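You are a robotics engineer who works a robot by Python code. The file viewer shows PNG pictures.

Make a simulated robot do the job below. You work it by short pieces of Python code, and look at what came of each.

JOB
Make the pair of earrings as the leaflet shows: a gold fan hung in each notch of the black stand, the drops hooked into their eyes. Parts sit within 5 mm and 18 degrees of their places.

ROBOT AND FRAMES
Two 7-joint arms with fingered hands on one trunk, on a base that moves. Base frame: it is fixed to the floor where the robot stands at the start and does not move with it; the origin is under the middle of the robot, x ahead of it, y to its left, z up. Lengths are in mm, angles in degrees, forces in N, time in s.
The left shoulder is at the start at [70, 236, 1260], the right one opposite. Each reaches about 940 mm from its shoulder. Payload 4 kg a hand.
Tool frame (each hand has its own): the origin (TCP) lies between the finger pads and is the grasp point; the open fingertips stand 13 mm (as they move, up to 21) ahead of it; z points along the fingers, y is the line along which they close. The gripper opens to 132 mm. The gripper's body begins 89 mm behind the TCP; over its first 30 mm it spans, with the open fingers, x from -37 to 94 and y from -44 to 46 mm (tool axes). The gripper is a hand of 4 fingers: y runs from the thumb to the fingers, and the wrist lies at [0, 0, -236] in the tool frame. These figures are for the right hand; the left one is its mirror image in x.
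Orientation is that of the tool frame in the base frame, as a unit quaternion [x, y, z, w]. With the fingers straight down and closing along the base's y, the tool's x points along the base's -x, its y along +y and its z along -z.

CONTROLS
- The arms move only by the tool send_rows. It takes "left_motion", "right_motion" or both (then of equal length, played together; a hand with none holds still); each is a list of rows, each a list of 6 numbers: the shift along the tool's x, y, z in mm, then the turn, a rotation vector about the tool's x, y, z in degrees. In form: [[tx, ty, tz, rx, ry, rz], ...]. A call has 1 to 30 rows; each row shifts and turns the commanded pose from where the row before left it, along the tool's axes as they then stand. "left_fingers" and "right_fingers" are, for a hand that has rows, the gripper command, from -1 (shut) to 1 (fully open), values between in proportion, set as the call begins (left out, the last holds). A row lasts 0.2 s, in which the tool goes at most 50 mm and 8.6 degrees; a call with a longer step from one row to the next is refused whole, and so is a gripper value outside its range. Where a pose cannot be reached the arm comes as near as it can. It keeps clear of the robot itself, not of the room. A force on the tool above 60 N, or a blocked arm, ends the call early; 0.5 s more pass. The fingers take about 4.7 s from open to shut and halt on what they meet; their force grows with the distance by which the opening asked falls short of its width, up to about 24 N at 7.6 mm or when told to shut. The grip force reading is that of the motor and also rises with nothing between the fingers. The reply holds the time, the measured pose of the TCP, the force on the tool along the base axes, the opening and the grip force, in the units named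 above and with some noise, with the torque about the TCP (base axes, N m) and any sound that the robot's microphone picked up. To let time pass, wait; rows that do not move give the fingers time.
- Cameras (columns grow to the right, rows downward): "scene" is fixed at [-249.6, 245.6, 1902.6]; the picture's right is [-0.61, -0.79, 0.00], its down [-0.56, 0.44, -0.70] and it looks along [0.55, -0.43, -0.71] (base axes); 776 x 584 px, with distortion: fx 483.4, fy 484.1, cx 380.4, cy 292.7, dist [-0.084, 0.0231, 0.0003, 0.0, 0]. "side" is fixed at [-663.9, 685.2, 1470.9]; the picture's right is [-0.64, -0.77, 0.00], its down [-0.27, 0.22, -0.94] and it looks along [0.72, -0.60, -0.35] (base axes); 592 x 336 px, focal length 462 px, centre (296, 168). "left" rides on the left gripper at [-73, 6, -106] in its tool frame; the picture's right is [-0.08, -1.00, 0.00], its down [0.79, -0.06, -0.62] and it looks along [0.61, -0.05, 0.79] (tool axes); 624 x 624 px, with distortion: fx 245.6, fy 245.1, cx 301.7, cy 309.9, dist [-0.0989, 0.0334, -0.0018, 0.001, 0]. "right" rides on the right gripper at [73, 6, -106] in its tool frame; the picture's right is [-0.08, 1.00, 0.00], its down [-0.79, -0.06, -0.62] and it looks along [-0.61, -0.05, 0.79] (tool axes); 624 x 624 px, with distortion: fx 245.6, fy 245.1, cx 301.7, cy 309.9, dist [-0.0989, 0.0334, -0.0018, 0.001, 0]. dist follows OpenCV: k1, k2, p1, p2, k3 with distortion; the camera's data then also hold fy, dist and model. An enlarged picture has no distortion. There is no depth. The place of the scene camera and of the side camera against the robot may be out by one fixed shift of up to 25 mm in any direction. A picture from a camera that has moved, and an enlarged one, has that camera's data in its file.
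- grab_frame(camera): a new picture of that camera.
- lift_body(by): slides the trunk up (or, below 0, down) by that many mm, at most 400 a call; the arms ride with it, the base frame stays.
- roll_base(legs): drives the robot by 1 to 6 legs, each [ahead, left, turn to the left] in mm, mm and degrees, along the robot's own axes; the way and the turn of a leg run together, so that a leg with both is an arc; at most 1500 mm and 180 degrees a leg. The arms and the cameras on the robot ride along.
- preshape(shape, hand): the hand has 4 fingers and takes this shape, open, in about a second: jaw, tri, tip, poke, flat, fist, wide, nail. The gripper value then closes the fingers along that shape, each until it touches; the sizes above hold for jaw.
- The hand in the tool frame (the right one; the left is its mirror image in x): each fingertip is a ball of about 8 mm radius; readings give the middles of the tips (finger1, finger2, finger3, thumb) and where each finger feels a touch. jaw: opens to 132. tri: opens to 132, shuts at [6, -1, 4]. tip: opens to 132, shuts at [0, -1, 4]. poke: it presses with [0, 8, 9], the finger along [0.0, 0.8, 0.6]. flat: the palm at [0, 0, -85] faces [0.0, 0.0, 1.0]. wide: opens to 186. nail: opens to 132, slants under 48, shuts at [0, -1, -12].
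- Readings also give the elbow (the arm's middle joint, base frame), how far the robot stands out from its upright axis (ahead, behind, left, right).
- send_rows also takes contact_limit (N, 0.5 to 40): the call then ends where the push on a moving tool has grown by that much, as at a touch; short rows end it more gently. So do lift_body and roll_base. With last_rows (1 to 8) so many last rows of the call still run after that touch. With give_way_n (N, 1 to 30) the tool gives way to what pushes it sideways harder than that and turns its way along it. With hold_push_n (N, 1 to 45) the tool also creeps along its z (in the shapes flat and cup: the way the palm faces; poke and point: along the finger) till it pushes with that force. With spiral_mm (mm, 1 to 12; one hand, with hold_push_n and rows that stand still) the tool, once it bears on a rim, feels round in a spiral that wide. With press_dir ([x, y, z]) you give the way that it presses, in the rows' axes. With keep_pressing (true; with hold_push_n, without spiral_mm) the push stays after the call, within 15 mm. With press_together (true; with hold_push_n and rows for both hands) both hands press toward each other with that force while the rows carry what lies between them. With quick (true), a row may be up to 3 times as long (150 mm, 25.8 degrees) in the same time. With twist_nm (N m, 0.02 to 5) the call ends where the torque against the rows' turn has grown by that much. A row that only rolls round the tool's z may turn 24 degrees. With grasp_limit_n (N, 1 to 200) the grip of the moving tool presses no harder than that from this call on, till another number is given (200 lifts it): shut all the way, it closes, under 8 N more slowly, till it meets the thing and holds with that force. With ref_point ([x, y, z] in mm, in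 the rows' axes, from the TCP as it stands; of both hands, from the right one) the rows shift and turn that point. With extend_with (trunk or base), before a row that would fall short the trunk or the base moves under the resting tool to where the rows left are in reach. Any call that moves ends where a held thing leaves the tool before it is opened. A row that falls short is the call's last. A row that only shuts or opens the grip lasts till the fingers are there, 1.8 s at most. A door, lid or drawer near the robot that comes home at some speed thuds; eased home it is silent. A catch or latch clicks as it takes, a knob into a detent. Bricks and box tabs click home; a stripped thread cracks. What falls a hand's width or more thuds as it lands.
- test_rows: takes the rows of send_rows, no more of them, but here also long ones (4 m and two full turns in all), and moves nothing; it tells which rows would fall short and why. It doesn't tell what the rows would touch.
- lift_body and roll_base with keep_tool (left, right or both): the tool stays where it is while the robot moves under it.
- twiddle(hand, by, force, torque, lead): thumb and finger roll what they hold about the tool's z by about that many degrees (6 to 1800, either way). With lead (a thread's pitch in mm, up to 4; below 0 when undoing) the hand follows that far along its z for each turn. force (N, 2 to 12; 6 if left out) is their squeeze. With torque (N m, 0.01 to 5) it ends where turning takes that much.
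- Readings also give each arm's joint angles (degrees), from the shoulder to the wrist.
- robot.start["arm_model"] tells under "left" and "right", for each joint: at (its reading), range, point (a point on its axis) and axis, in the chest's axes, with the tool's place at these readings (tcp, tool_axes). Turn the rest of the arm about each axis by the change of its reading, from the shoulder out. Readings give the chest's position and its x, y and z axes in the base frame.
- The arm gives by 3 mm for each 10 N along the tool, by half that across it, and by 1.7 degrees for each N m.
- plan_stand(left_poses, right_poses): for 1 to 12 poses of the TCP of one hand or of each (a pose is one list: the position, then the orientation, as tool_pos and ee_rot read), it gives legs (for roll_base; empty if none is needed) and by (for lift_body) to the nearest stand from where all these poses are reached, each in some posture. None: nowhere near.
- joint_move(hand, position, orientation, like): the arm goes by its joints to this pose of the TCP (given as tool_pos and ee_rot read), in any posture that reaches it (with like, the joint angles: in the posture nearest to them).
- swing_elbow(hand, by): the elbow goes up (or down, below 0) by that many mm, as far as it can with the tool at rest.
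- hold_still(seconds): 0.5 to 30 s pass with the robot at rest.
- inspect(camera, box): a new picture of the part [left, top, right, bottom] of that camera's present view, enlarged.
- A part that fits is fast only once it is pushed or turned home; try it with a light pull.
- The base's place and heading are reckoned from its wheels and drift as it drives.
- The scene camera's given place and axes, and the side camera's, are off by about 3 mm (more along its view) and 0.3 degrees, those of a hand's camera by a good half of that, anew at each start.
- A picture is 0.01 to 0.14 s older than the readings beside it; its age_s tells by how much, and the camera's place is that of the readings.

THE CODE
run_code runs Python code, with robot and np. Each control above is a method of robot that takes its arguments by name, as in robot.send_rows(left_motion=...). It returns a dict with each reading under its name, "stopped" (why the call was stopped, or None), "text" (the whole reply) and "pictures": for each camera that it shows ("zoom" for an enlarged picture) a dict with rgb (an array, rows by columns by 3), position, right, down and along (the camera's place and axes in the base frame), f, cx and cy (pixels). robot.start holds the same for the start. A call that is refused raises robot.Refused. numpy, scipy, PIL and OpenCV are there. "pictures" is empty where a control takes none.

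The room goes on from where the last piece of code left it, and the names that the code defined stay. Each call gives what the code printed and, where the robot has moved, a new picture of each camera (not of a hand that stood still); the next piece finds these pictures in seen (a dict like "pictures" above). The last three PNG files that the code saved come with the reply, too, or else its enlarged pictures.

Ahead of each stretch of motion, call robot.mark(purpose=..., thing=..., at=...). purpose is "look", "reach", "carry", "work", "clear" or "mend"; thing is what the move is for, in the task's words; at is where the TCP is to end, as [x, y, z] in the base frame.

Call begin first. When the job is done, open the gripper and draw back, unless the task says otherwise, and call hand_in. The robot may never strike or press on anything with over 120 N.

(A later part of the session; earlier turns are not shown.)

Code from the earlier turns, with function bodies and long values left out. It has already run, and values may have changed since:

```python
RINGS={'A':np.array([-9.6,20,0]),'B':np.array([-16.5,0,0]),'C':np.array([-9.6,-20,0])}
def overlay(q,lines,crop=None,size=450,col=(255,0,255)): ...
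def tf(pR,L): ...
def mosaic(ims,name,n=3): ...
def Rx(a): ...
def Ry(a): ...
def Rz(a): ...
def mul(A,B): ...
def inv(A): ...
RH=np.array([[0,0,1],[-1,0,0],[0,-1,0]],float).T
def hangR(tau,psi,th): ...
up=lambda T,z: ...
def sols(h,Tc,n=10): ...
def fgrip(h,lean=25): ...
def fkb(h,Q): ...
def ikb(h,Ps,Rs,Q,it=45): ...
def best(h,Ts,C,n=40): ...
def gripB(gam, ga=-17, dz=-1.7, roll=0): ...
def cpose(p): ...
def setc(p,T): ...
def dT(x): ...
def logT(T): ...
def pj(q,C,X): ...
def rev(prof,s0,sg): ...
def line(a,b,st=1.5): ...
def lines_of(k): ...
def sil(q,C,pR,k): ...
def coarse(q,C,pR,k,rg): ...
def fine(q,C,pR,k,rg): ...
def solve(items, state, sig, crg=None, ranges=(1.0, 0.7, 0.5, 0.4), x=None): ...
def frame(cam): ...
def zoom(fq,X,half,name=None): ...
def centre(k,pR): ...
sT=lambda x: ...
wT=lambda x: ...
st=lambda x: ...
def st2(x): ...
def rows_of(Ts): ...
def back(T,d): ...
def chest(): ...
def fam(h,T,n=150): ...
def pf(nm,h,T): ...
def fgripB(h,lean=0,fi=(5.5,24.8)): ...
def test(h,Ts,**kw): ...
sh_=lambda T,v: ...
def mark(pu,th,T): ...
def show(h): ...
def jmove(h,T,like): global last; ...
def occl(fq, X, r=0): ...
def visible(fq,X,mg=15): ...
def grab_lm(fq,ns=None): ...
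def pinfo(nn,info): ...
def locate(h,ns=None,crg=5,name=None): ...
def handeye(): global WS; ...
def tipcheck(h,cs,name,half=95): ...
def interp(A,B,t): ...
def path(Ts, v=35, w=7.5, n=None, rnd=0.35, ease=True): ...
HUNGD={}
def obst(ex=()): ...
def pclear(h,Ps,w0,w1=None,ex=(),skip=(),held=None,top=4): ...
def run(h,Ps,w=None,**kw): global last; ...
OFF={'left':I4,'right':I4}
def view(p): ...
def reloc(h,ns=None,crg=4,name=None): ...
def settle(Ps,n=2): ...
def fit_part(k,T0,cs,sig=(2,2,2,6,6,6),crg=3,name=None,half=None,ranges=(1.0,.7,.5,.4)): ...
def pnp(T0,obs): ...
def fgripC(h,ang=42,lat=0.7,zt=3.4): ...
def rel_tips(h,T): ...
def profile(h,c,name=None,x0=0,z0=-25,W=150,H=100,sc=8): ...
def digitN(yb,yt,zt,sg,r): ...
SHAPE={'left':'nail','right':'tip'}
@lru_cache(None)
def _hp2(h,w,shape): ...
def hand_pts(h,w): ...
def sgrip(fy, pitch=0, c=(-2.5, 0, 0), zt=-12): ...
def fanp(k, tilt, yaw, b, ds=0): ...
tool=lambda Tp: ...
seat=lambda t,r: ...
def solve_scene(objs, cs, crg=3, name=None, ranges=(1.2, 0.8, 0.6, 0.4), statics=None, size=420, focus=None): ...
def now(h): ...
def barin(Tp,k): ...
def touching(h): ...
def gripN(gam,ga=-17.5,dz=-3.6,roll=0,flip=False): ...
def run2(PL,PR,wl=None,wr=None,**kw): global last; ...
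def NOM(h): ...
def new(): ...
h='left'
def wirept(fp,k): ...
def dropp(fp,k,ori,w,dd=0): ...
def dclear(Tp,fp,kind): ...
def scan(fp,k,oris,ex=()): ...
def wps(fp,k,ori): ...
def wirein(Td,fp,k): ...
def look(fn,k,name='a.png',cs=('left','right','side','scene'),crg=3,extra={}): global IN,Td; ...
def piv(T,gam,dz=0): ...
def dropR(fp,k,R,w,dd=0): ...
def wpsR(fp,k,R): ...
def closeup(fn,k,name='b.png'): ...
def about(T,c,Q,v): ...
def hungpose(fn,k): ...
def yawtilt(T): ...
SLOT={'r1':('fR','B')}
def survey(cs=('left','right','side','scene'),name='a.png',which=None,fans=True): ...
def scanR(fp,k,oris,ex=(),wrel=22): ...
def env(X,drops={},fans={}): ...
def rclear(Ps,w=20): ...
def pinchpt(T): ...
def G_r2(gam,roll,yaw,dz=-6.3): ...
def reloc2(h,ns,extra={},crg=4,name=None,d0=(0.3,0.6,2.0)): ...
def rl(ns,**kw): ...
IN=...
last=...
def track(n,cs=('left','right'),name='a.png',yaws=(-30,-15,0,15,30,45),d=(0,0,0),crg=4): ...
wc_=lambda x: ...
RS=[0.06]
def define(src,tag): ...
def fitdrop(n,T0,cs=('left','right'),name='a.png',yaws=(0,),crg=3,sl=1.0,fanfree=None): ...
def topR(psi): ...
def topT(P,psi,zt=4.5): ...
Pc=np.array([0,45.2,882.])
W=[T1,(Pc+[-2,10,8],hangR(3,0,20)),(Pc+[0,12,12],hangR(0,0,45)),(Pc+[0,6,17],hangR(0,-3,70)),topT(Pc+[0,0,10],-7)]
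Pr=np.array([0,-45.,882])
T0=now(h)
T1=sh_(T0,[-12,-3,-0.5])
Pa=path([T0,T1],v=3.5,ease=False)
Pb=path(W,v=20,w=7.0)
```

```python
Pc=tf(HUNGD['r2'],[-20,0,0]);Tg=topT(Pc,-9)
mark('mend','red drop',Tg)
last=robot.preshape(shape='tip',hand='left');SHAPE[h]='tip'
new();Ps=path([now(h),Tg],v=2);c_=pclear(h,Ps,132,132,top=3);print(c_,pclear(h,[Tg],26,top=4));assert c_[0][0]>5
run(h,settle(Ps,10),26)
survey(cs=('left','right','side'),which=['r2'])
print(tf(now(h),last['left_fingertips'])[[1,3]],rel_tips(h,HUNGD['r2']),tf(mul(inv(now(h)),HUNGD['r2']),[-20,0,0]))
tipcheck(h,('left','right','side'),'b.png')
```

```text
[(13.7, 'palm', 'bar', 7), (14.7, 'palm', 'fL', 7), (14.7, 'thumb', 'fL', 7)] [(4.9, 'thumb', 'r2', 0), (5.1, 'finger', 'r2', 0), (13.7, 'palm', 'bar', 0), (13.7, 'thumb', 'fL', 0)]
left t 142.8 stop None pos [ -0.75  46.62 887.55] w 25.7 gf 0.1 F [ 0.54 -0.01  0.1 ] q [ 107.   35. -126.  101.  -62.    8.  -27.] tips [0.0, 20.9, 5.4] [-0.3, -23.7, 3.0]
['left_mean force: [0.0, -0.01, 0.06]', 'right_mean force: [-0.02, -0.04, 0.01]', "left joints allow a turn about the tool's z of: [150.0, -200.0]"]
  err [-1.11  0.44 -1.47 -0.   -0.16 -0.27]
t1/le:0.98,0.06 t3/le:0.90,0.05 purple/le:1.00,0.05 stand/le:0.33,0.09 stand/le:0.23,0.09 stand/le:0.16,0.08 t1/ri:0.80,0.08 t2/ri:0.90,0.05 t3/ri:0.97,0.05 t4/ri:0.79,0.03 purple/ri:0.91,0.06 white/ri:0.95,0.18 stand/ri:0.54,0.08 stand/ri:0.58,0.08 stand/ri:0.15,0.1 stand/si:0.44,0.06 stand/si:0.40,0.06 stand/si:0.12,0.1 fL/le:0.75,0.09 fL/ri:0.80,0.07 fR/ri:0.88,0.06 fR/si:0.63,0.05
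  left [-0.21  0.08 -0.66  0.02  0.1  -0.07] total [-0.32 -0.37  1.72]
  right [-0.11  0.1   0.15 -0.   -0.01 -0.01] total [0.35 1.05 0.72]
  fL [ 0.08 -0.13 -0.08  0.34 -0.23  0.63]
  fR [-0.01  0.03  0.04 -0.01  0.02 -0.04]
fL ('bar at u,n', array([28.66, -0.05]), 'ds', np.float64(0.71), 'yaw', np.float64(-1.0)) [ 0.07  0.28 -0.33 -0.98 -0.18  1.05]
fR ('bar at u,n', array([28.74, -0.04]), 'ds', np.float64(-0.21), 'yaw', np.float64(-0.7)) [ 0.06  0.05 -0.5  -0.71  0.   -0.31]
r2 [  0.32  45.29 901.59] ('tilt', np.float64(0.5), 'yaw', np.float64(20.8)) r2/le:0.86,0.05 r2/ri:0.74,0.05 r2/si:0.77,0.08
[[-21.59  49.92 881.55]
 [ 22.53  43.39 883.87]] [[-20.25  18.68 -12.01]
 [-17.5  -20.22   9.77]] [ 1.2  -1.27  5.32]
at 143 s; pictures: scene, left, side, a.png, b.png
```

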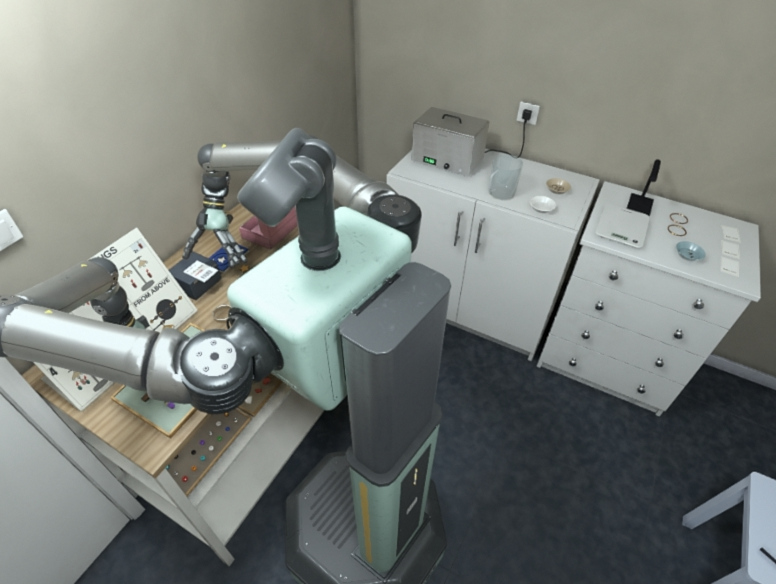

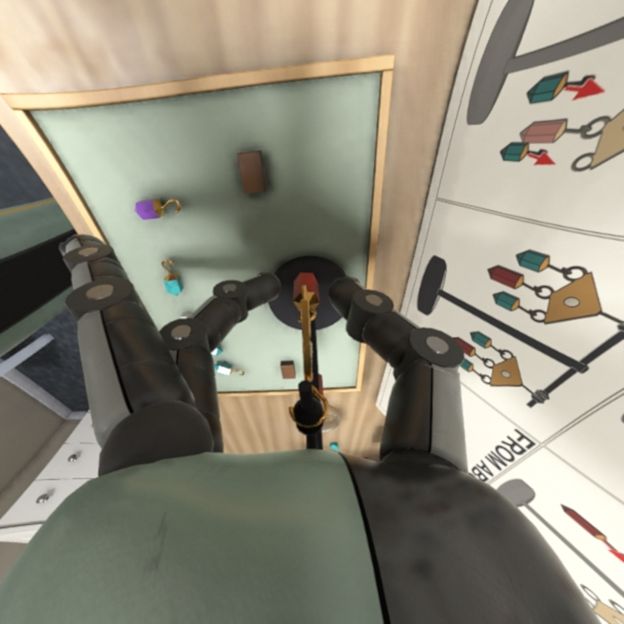

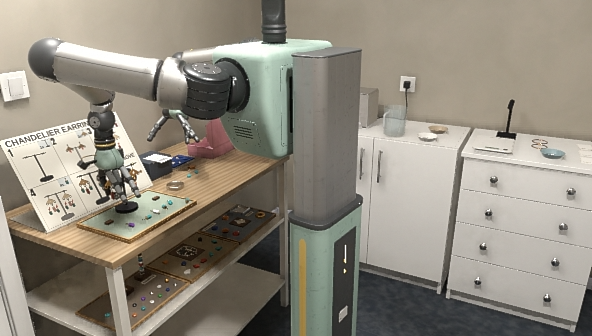

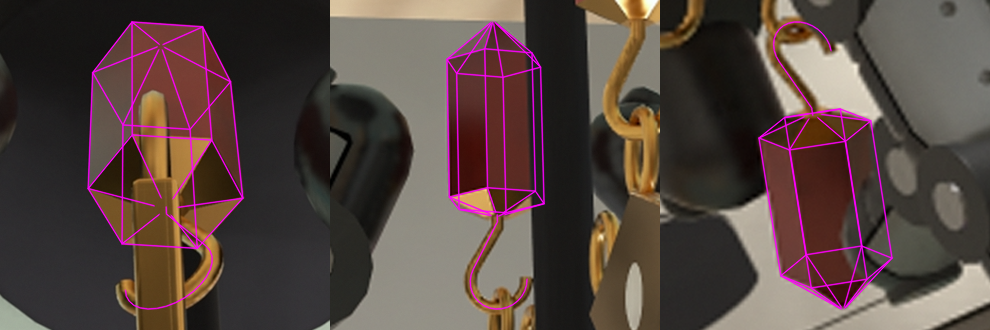

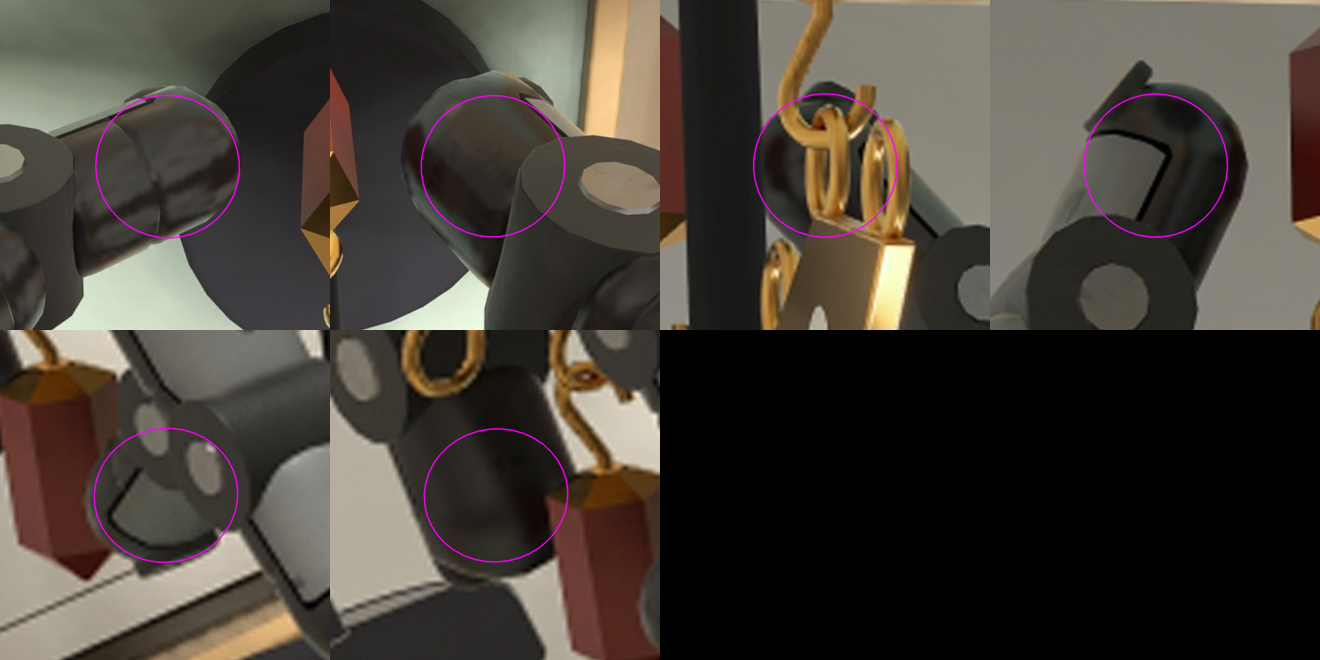

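```python
new();T0=now(h);T1=mul(T0,(np.array([1.2,-0.6,0]),np.eye(3)))
mark('mend','red drop',T1)
run(h,settle([T0,T1],5),0,grasp_limit_n=2)
new();solve_scene({},['left','right'])
D=fitdrop('r2',HUNGD['r2'],cs=('left','right','side'),yaws=(-12,0,12),sl=.6)
print(tf(mul(inv(now(h)),D),[-20,0,0]))
```

```text
left t 144.2 stop None pos [  0.17  45.35 885.59] w 8.4 gf 2.3 F [-0.38  0.38  0.7 ] q [ 106.   35. -126.  101.  -62.    8.  -27.] tips [0.2, 10.8, 6.2] [1.2, -16.0, 2.5]
['left_mean force: [0.28, 0.09, 0.02]', 'left_touch: [-, [-0.1, 4.2, 5.3], -, [-0.4, -8.3, 4.1]]', 'right_mean force: [-0.16, 0.19, -0.08]', "left joints allow a turn about the tool's z of: [150.0, -200.0]"]
  err [-0.02 -0.7   1.31 -0.01 -0.02  0.11]
t1/le:0.98,0.03 purple/le:0.99,0.05 stand/le:0.34,0.09 stand/le:0.22,0.09 stand/le:0.16,0.05 t1/ri:0.79,0.06 t2/ri:0.91,0.05 t3/ri:0.98,0.05 t4/ri:0.79,0.03 purple/ri:0.90,0.05 white/ri:0.95,0.18 stand/ri:0.54,0.08 stand/ri:0.55,0.06 stand/ri:0.13,0.09
  left [-0.28  0.52  1.39 -0.14 -0.03  0.12] total [ 0.04 -0.1   1.58]
  right [-0.04 -0.04  0.01 -0.01 -0.    0.01] total [0.49 1.07 0.86]
   try -12 186 [  0.77  45.28 902.26] 19.3 [-0.02 -0.18 -0.19]
   try 0 188 [  0.78  45.27 902.25] 19.9 [-0.03 -0.17 -0.21]
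   try 12 188 [  0.78  45.24 902.26] 20.7 [-0.06 -0.17 -0.23]
r2 [  0.78  45.27 902.25] body [  1.4   44.96 882.27] ('tilt', np.float64(2.0), 'yaw', np.float64(19.9)) r2/le:0.68,0.07 r2/ri:0.73,0.07 r2/si:0.68,0.08
tips [[-10.93  47.12 880.48]
 [ 15.41  42.03 884.15]]
[ 0.62 -1.71  4.61]
at 144 s; pictures: scene, left, side, a.png
```

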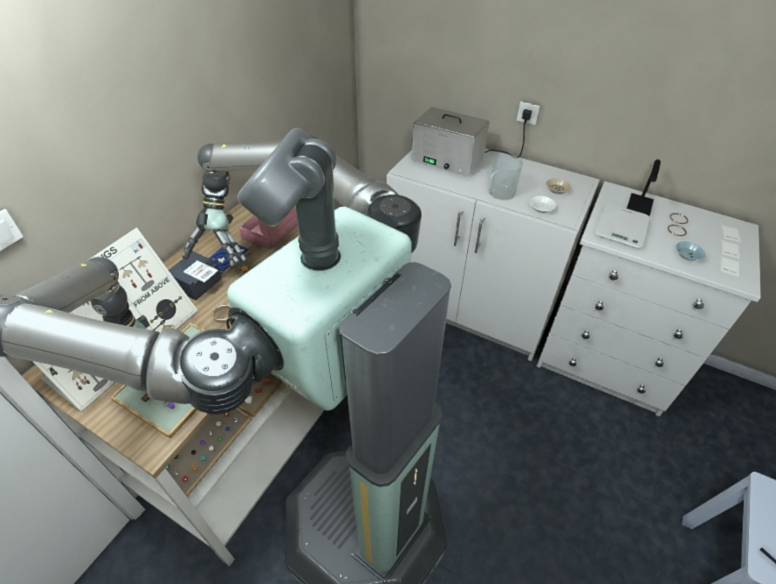

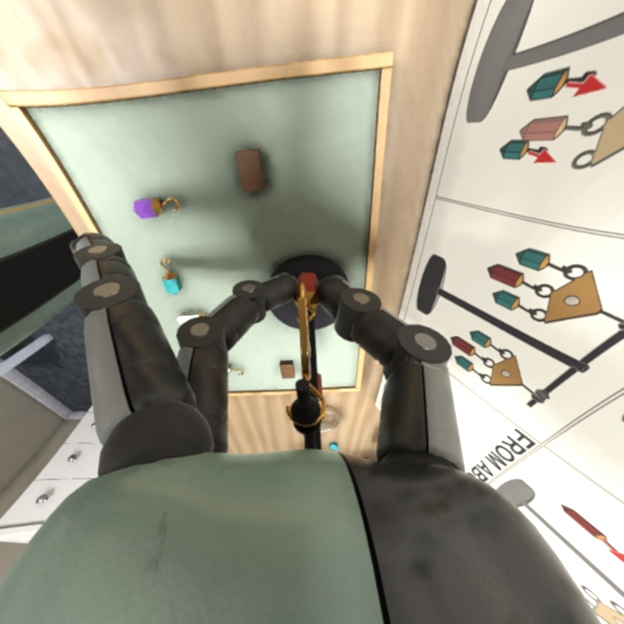

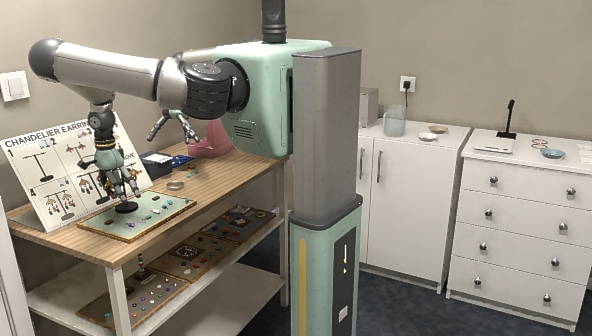

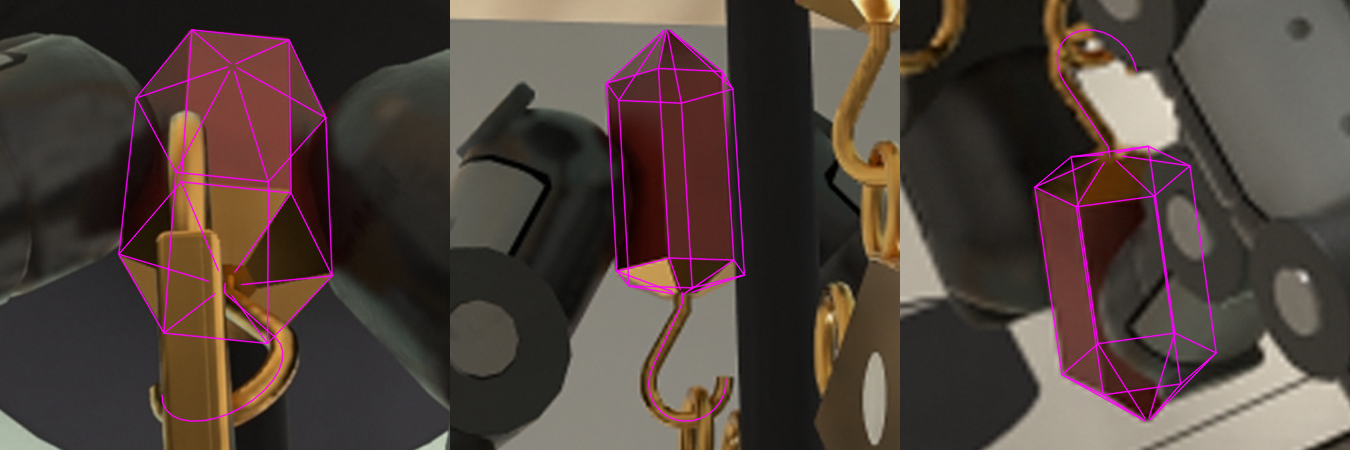

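```python
new();T0=now(h);c=tf(D,[-20,0,0]);T1=about(T0,c,Rz(-21),[-0.9,0.3,-0.5])
Ps=path([T0,T1],w=7)
mark('mend','red drop',T1)
run(h,settle(Ps,1),grasp_limit_n=2)
new();solve_scene({},['left','right'])
D=fitdrop('r2',about(D,c,Rz(-21),[-0.9,0.3,-0.5]),cs=('left','right','side'),yaws=(0,),sl=.6)
```

```text
left t 145.6 stop None pos [ -1.18  45.91 888.05] w 8.8 gf 1.7 F [-0.67 -0.04  0.9 ] q [ 106.   35. -126.  101.  -63.    8.  -48.] tips [0.0, 12.1, 4.4] [1.2, -16.0, 2.5]
['left_touch: [-, [-0.6, 4.3, 5.1], -, [0.3, -7.8, 4.4]]', "left joints allow a turn about the tool's z of: [130.0, -220.0]"]
  err [ 0.89  0.07 -1.68  0.13 -0.07  0.29]
t2/le:0.95,0.05 t3/le:0.90,0.03 t4/le:0.97,0.07 purple/le:0.98,0.04 stand/le:0.47,0.08 stand/le:0.34,0.05 stand/le:0.20,0.07 t1/ri:0.78,0.09 t2/ri:0.89,0.05 t3/ri:0.97,0.05 t4/ri:0.79,0.03 purple/ri:0.91,0.05 white/ri:0.95,0.18 stand/ri:0.52,0.08 stand/ri:0.54,0.08 stand/ri:0.14,0.08
  left [ 0.29  1.19 -2.14  0.33  0.02  0.08] total [-0.95 -1.61  0.68]
  right [ 0.1  -0.    0.06  0.    0.   -0.01] total [0.44 1.08 0.87]
   try 0 133 [ -0.27  46.45 901.73] 0.4 [-0.17 -0.01 -0.25]
r2 [ -0.27  46.45 901.73] body [  0.17  46.04 881.74] ('tilt', np.float64(1.7), 'yaw', np.float64(0.4)) r2/le:0.68,0.05 r2/ri:0.63,0.08 r2/si:0.15,0.11
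tips [[-11.59  53.24 881.55]
 [ 12.14  38.13 883.39]]
at 146 s; pictures: scene, left, side, a.png
```

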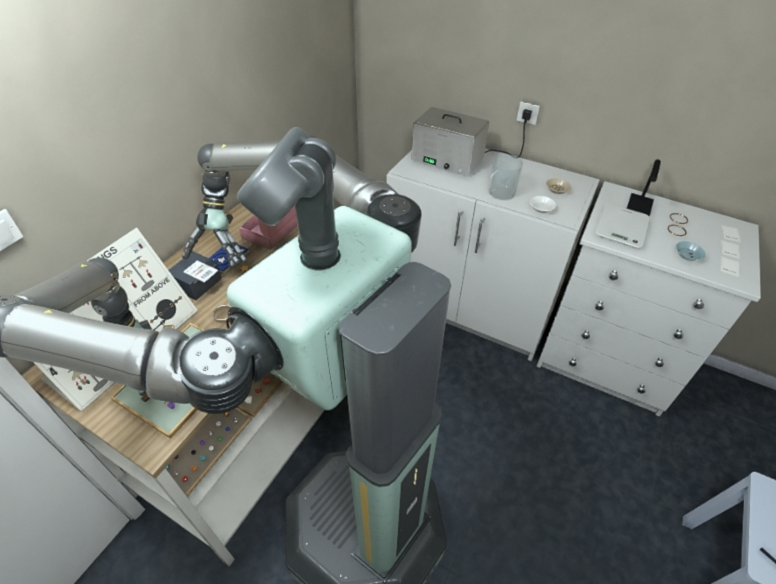

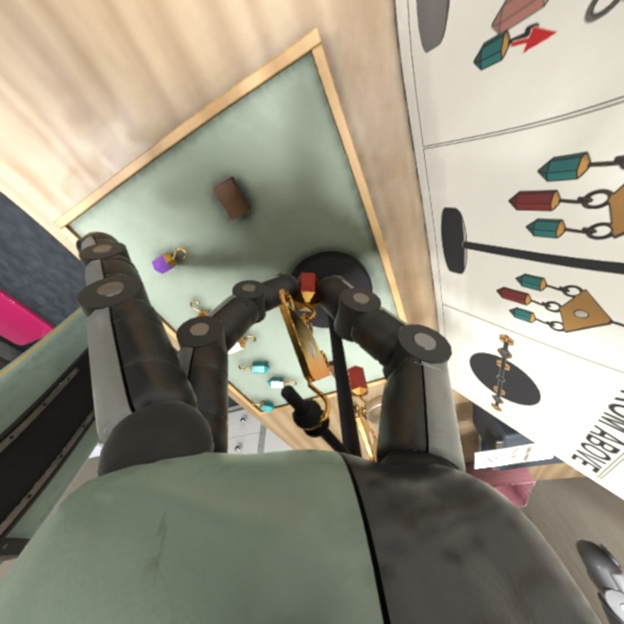

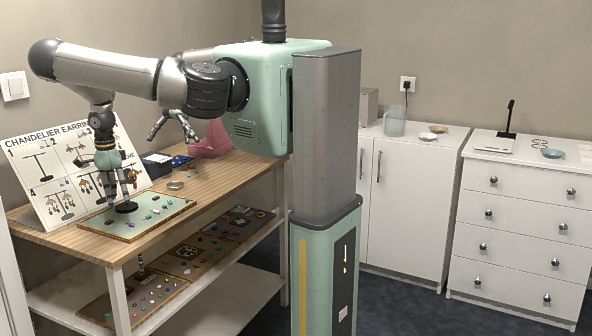

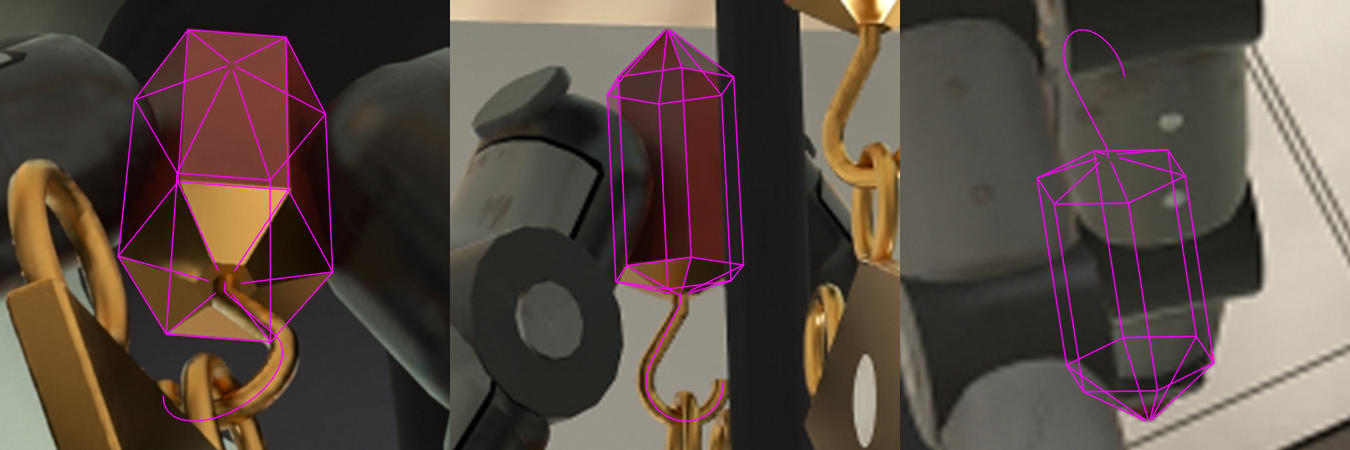

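```python
new();T0=now(h)
mark('clear','red drop',T0)
run(h,[T0]*3,36)
survey(cs=('left','right','side'))
```

```text
left t 147.4 stop None pos [ -0.96  46.84 886.27] w 34.2 gf 0.0 F [-0.18  0.08  0.3 ] q [ 106.   35. -126.  101.  -62.    8.  -48.] tips [0.2, 26.1, 5.7] [0.2, -28.5, 4.6]
['left_mean force: [0.09, 0.03, -0.04]', 'right_mean force: [0.24, -0.04, -0.08]', "left joints allow a turn about the tool's z of: [130.0, -220.0]"]
  err [ 0.28 -0.16 -0.1   0.01 -0.   -0.08]
t2/le:0.94,0.03 t3/le:0.84,0.05 t4/le:0.94,0.04 purple/le:0.98,0.05 white/le:0.99,0.1 stand/le:0.47,0.06 stand/le:0.34,0.08 stand/le:0.21,0.05 t1/ri:0.78,0.08 t2/ri:0.89,0.05 t3/ri:0.99,0.05 t4/ri:0.79,0.04 purple/ri:0.90,0.05 white/ri:0.95,0.19 stand/ri:0.54,0.08 stand/ri:0.55,0.07 stand/ri:0.15,0.08 stand/si:0.43,0.06 stand/si:0.44,0.06 stand/si:0.04,0.06 fL/le:0.84,0.06 fR/le:0.70,0.08 fL/ri:0.81,0.05 fR/ri:0.86,0.07 fR/si:0.88,0.06
  left [-0.05 -0.27  0.36 -0.09 -0.06 -0.15] total [-0.85 -1.91  0.86]
  right [ 0.04 -0.05 -0.05 -0.01  0.01  0.01] total [0.57 1.07 0.77]
  fL [-0.02  0.54  0.01 -0.21  0.12 -1.52]
  fR [-0.04  0.04 -0.08  0.09  0.05  0.07]
fL ('bar at u,n', array([28.69, -0.01]), 'ds', np.float64(0.49), 'yaw', np.float64(-1.2)) [ 0.04  0.82 -0.33 -1.19 -0.07 -0.47]
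fR ('bar at u,n', array([28.78,  0.07]), 'ds', np.float64(-0.13), 'yaw', np.float64(-0.6)) [ 0.03  0.09 -0.58 -0.62  0.06 -0.24]
r1 [  0.42 -44.9  901.92] ('tilt', np.float64(0.4), 'yaw', np.float64(44.3)) r1/le:0.92,0.08 r1/ri:0.99,0.05 r1/si:0.95,0.06
r2 [  0.2   45.65 901.59] ('tilt', np.float64(0.9), 'yaw', np.float64(0.5)) r2/le:0.92,0.03 r2/ri:0.77,0.05
at 147 s; pictures: scene, left, side, a.png
```

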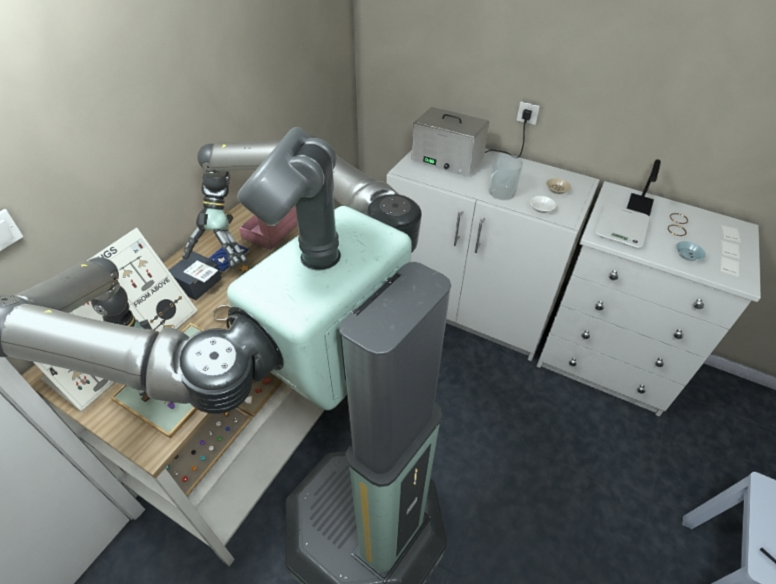

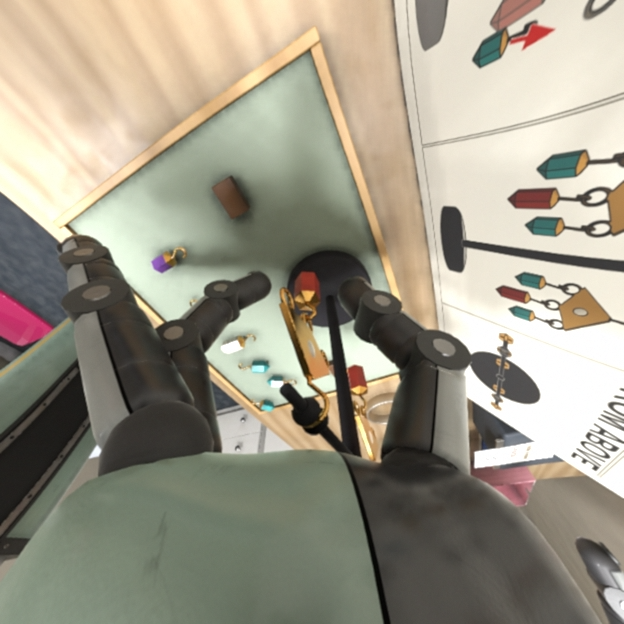

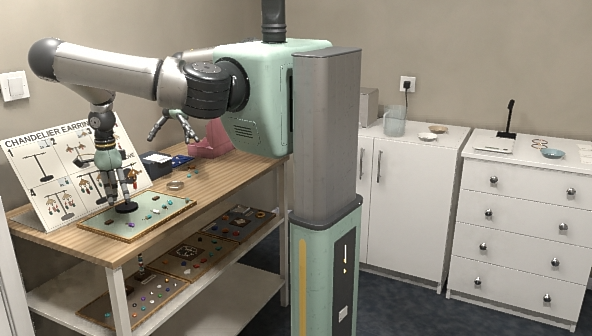

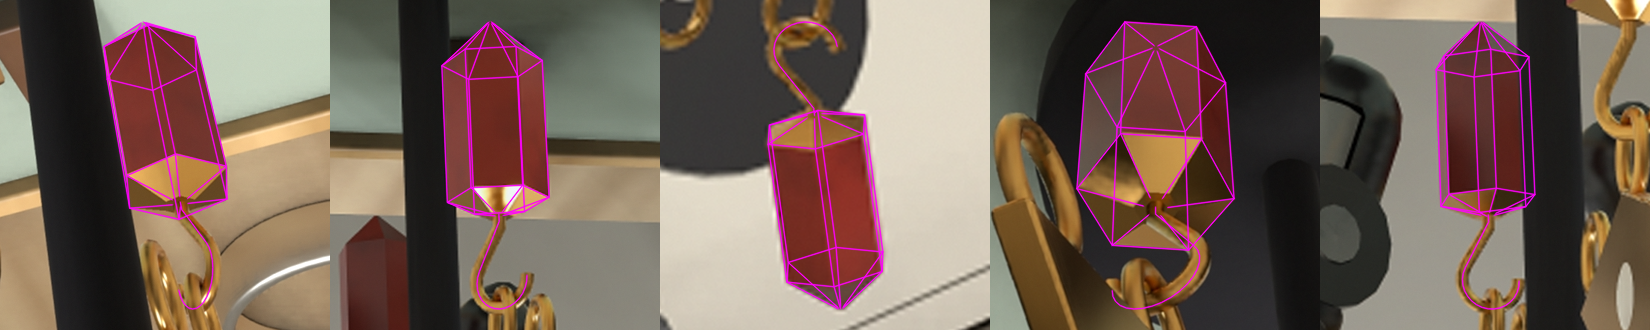

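```python
def topT(P,psi,zt=4.5):
    R=topR(psi);return np.array(P,float)-R@[0.4,-1.5,zt],R
new();T0=now(h);Pc=tf(HUNGD['r2'],[-20,0,0]);Pr=tf(HUNGD['r1'],[-20,0,0]);Tg=topT(Pr,14)
Ps=path([T0,topT(Pc+[0,-10,3],-12),topT([0,-10,888],2),Tg],v=18,w=7.5)
c_=pclear(h,Ps,34,top=5);print(len(Ps),c_,test(h,Ps[1:]));assert c_[0][0]>6
mark('mend','red drop',Tg)
run(h,settle(Ps,2))
survey(cs=('left','right','side'))
print(tf(mul(inv(now(h)),HUNGD['r1']),[-20,0,0]))
```

```text
10 [(7.8, 'thumb', 'r2', 0), (8.0, 'thumb', 'r1', 9), (8.6, 'finger', 'r2', 2), (9.6, 'finger', 'r1', 8), (12.2, 'thumb', 'post', 5)] every row is in reach
left t 150.1 stop None pos [ -0.32 -45.31 885.35] w 34.2 gf 0.0 F [ 0.61 -0.37  0.7 ] q [  99.   25. -114.   94.  -69.    7.    1.] tips [0.2, 26.1, 5.7] [0.2, -28.5, 4.6]
['left_mean force: [-0.01, -0.05, -0.15]', 'right_mean force: [-0.23, 0.07, -0.04]', "left joints allow a turn about the tool's z of: [180.0, -170.0]"]
  err [ 0.49 -0.64  1.07 -0.03  0.08  0.  ]
t1/le:0.96,0.09 t2/le:0.92,0.03 t3/le:0.95,0.05 white/le:0.96,0.11 stand/le:0.34,0.05 stand/le:0.37,0.05 stand/le:0.16,0.05 t1/ri:0.79,0.08 t2/ri:0.90,0.05 t3/ri:0.98,0.05 t4/ri:0.79,0.03 purple/ri:0.90,0.06 white/ri:0.96,0.16 stand/ri:0.58,0.08 stand/ri:0.58,0.06 stand/ri:0.15,0.11 stand/si:0.68,0.08 stand/si:0.59,0.05 stand/si:0.17,0.05 fL/le:0.48,0.05 fR/le:0.77,0.07 fL/ri:0.80,0.05 fR/ri:0.88,0.05 fL/si:0.86,0.05 fR/si:0.87,0.05
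  left [-0.64 -1.2   0.86  0.01  0.13  0.03] total [-0.94  0.61  2.11]
  right [-0.21  0.23 -0.12  0.01 -0.02 -0.02] total [0.31 1.15 0.76]
  fL [-0.08 -0.09  0.06 -0.15  0.16 -0.13]
  fR [ 0.02  0.01  0.11 -0.07  0.07  0.02]
fL ('bar at u,n', array([28.77,  0.  ]), 'ds', np.float64(0.33), 'yaw', np.float64(-1.3)) [-0.04  0.73 -0.26 -1.34  0.09 -0.61]
fR ('bar at u,n', array([28.76, -0.01]), 'ds', np.float64(-0.11), 'yaw', np.float64(-0.7)) [ 0.04  0.1  -0.47 -0.7   0.13 -0.22]
r1 [  0.27 -44.76 901.87] ('tilt', np.float64(0.5), 'yaw', np.float64(42.3)) r1/le:0.98,0.04 r1/ri:0.99,0.03 r1/si:0.93,0.05
r2 [  0.22  45.56 901.54] ('tilt', np.float64(0.8), 'yaw', np.float64(0.3)) r2/le:0.80,0.06 r2/ri:0.78,0.08 r2/si:0.93,0.06
[-1.23 -1.66  4.33]
at 150 s; pictures: scene, left, side, a.png
```

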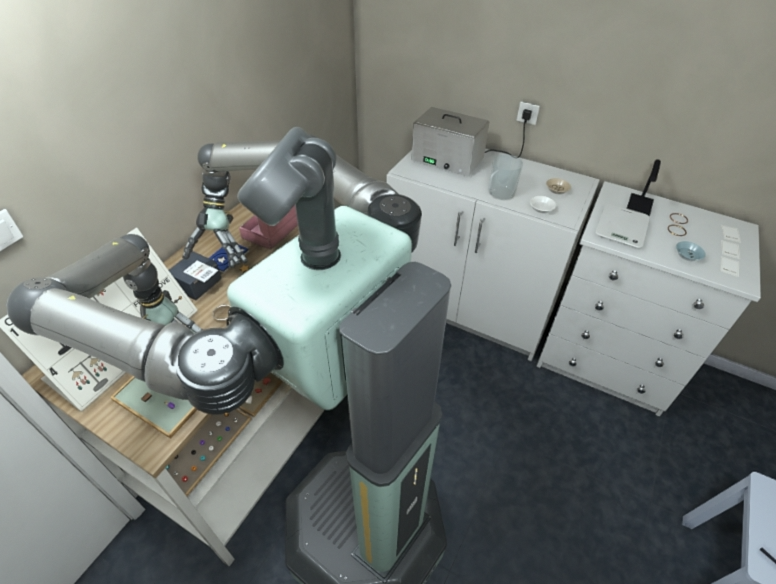

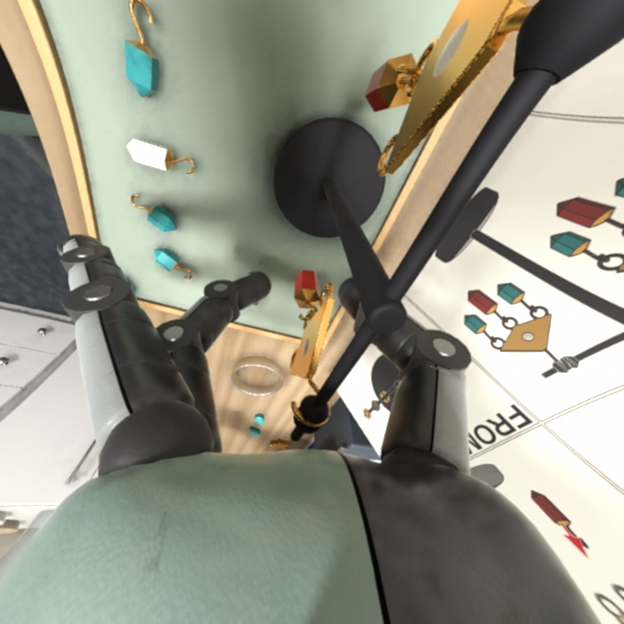

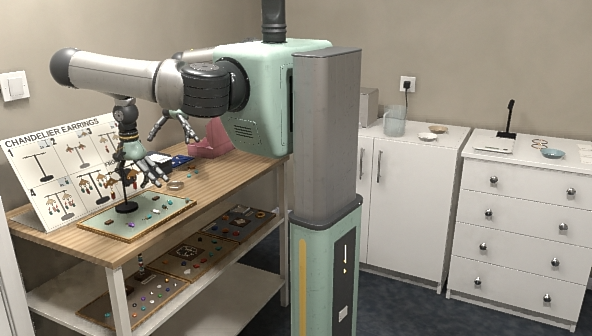

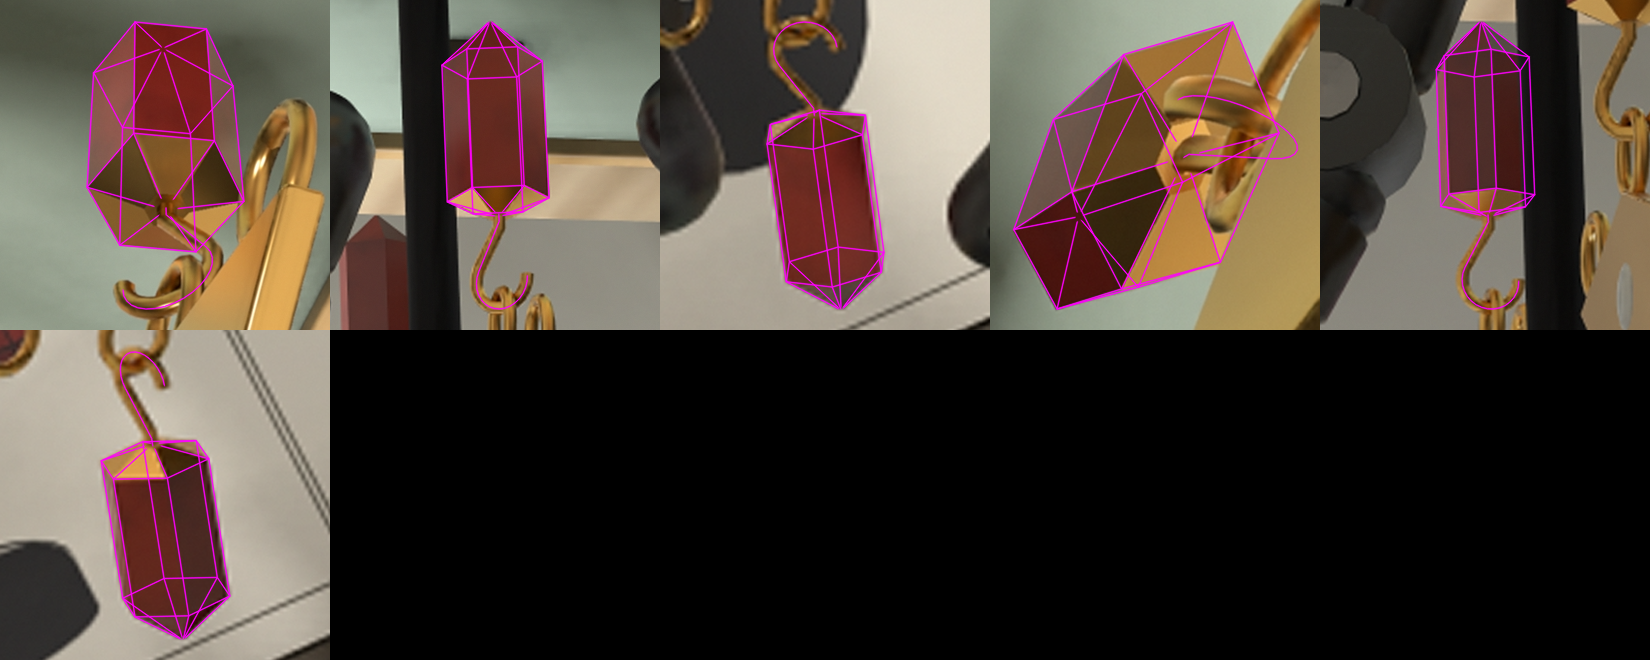

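```python
def pinch_top(n,a=-20):
    global D
    T0=now(h);e=tf(mul(inv(T0),HUNGD[n]),[a,0,0])-[0.3,-1.5,4.5];print('e',e)
    T1=mul(T0,(e,np.eye(3)));mark('mend',NAME[n[0]],T1)
    run(h,settle([T0,T1],7),0,grasp_limit_n=2)
    new();solve_scene({},['left','right'])
    D=fitdrop(n,HUNGD[n],cs=('left','right','side'),yaws=(-10,0,10),sl=.6)
    print(tf(mul(inv(now(h)),D),[a,0,0]))
NAME={'r':'red drop','t':'teal drop'}
pinch_top('r1')
```

```text
e [-1.53 -0.16 -0.17]
left t 151.8 stop None pos [ -0.23 -44.3  886.75] w 6.3 gf 2.5 F [0.14 0.59 0.6 ] q [  99.   25. -114.   94.  -69.    7.    1.] tips [-0.1, 10.0, 5.6] [0.2, -15.0, 3.7]
['left_mean force: [0.12, 0.03, 0.07]', 'left_touch: [-, [0.4, 4.8, 4.0], -, [0.3, -7.8, 3.9]]', 'right_mean force: [0.1, 0.12, -0.04]', "left joints allow a turn about the tool's z of: [180.0, -170.0]"]
  err [-0.44 -1.08 -0.38 -0.04 -0.04 -0.01]
t1/le:0.96,0.08 t2/le:0.93,0.05 t3/le:0.93,0.03 white/le:0.95,0.13 stand/le:0.34,0.03 stand/le:0.41,0.05 stand/le:0.18,0.03 t1/ri:0.79,0.09 t2/ri:0.91,0.05 t3/ri:0.99,0.05 t4/ri:0.79,0.04 purple/ri:0.92,0.04 white/ri:0.95,0.18 stand/ri:0.56,0.07 stand/ri:0.58,0.07 stand/ri:0.12,0.07
  left [-0.06  0.58 -0.54 -0.01 -0.01 -0.01] total [ 0.77 -0.52  0.43]
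  right [ 0.16 -0.24  0.01 -0.01  0.01  0.01] total [0.56 1.02 0.77]
   try -10 239 [  0.66 -44.81 901.87] 39.6 [-0.08  0.03  0.35]
   try 0 244 [  0.67 -44.81 901.87] 39.9 [-0.09  0.05  0.38]
   try 10 247 [  0.67 -44.81 901.87] 40.2 [-0.09  0.06  0.38]
r1 [  0.67 -44.81 901.87] body [  1.62 -45.17 881.9 ] ('tilt', np.float64(2.9), 'yaw', np.float64(40.2)) r1/le:0.76,0.06 r1/ri:0.83,0.05 r1/si:0.83,0.05
tips [[-10.13 -45.99 881.03]
 [ 14.21 -40.22 882.85]]
[ 1.87 -1.52  4.32]
at 152 s; pictures: scene, left, side, a.png
```

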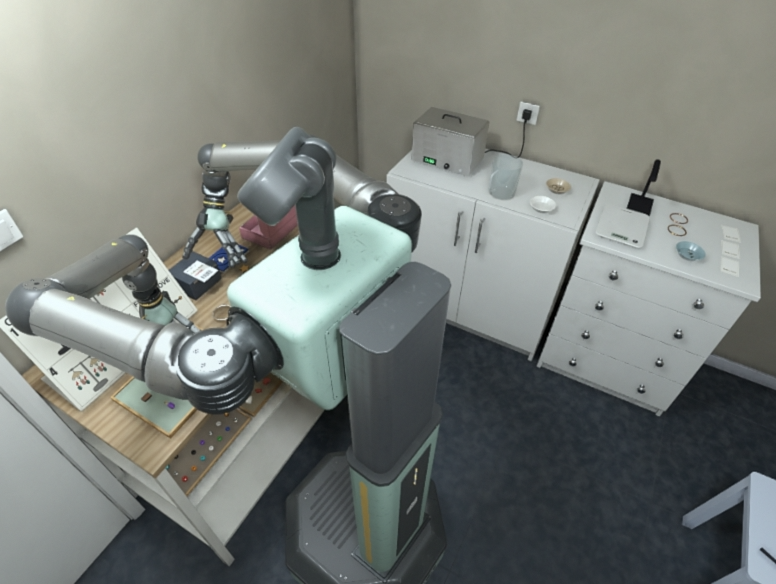

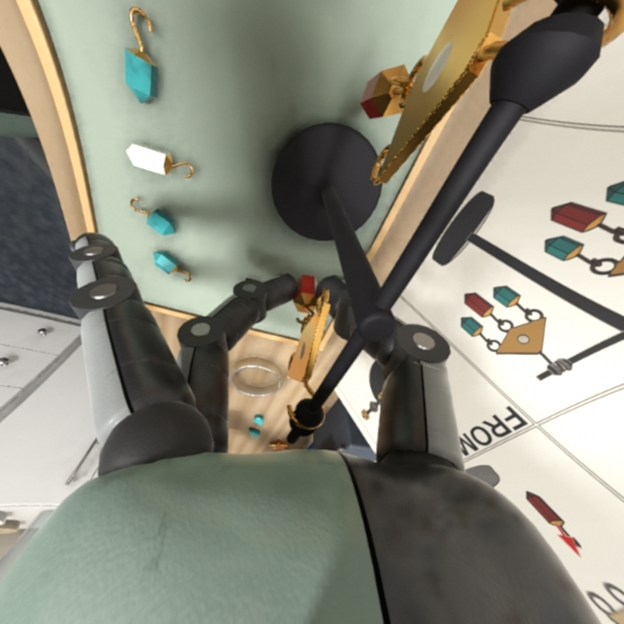

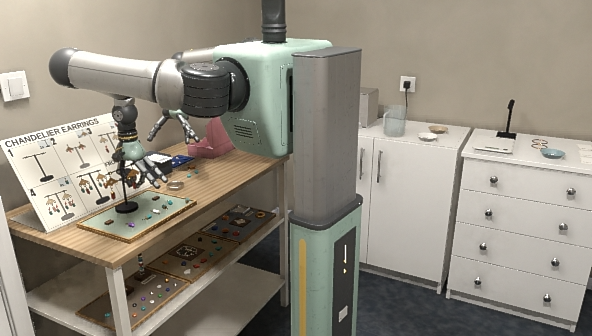

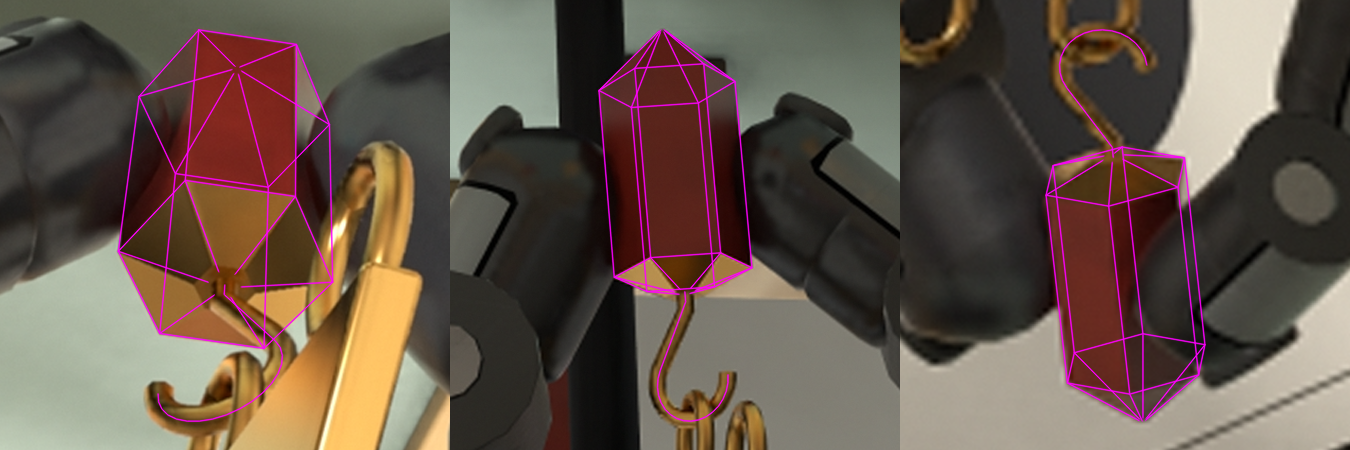

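```python
def turn_top(n,yaw=0,dzz=0.2):
    global D,IN
    new();IN=mul(inv(now(h)),D);P=hungpose(*SLOT[n]);Dg=(P[0]+[0,0,dzz],Rz(yaw)@RH)
    Ps=[tool(T) for T in path([D,Dg],w=7,v=2)];c_=pclear(h,Ps,9,ex=(n,),top=3);print(len(Ps),Dg[0],c_);assert c_[0][0]>0.5
    mark('mend',NAME[n[0]],Ps[-1]);run(h,settle(Ps,1),grasp_limit_n=2)
    new();solve_scene({},['left','right'])
    D=fitdrop(n,Dg,cs=('left','right','side'),yaws=(0,),sl=.6)
turn_top('r1',-0.7)
```

```text
9 [  0.42 -44.54 901.59] [(9.3, 'spare', 'post', 8), (10.7, 'spare', 'bar', 8), (13.2, 'thumb', 'fR', 0)]
left t 153.9 stop None pos [ -1.12 -42.57 885.79] w 6.0 gf 2.1 F [0.3 0.2 0.9] q [ 103.   21. -121.   92.  -66.   12.  -38.] tips [-0.1, 10.0, 5.6] [-0.1, -14.6, 4.6]
['left_touch: [-, [0.5, 4.9, 6.1], -, [0.0, -7.2, 4.0]]', "left joints allow a turn about the tool's z of: [140.0, -210.0]"]
  err [ 0.7   0.93  0.26  0.18 -0.07  0.14]
t1/le:0.95,0.06 purple/le:0.42,0.06 white/le:0.43,0.06 stand/le:0.36,0.03 stand/le:0.38,0.05 stand/le:0.29,0.03 t1/ri:0.75,0.08 t2/ri:0.90,0.05 t3/ri:0.97,0.05 t4/ri:0.77,0.03 purple/ri:0.90,0.06 white/ri:0.92,0.16 stand/ri:0.44,0.08 stand/ri:0.49,0.06 stand/ri:0.12,0.08
  left [ 0.32  0.47  0.72 -0.   -0.05 -0.09] total [ 0.6  -0.81  1.92]
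  right [-0.13  0.2   0.04 -0.01 -0.01 -0.01] total [0.35 1.13 0.79]
   try 0 163 [ -0.62 -44.09 901.62] -0.1 [0.08 0.11 0.09]
r1 [ -0.62 -44.09 901.62] body [ -0.54 -44.23 881.62] ('tilt', np.float64(0.4), 'yaw', np.float64(-0.1)) r1/le:0.68,0.05 r1/ri:0.84,0.05 r1/si:0.14,0.11
tips [[ -9.76 -37.1  881.43]
 [ 12.15 -48.33 881.41]]
at 154 s; pictures: scene, left, side, a.png
```

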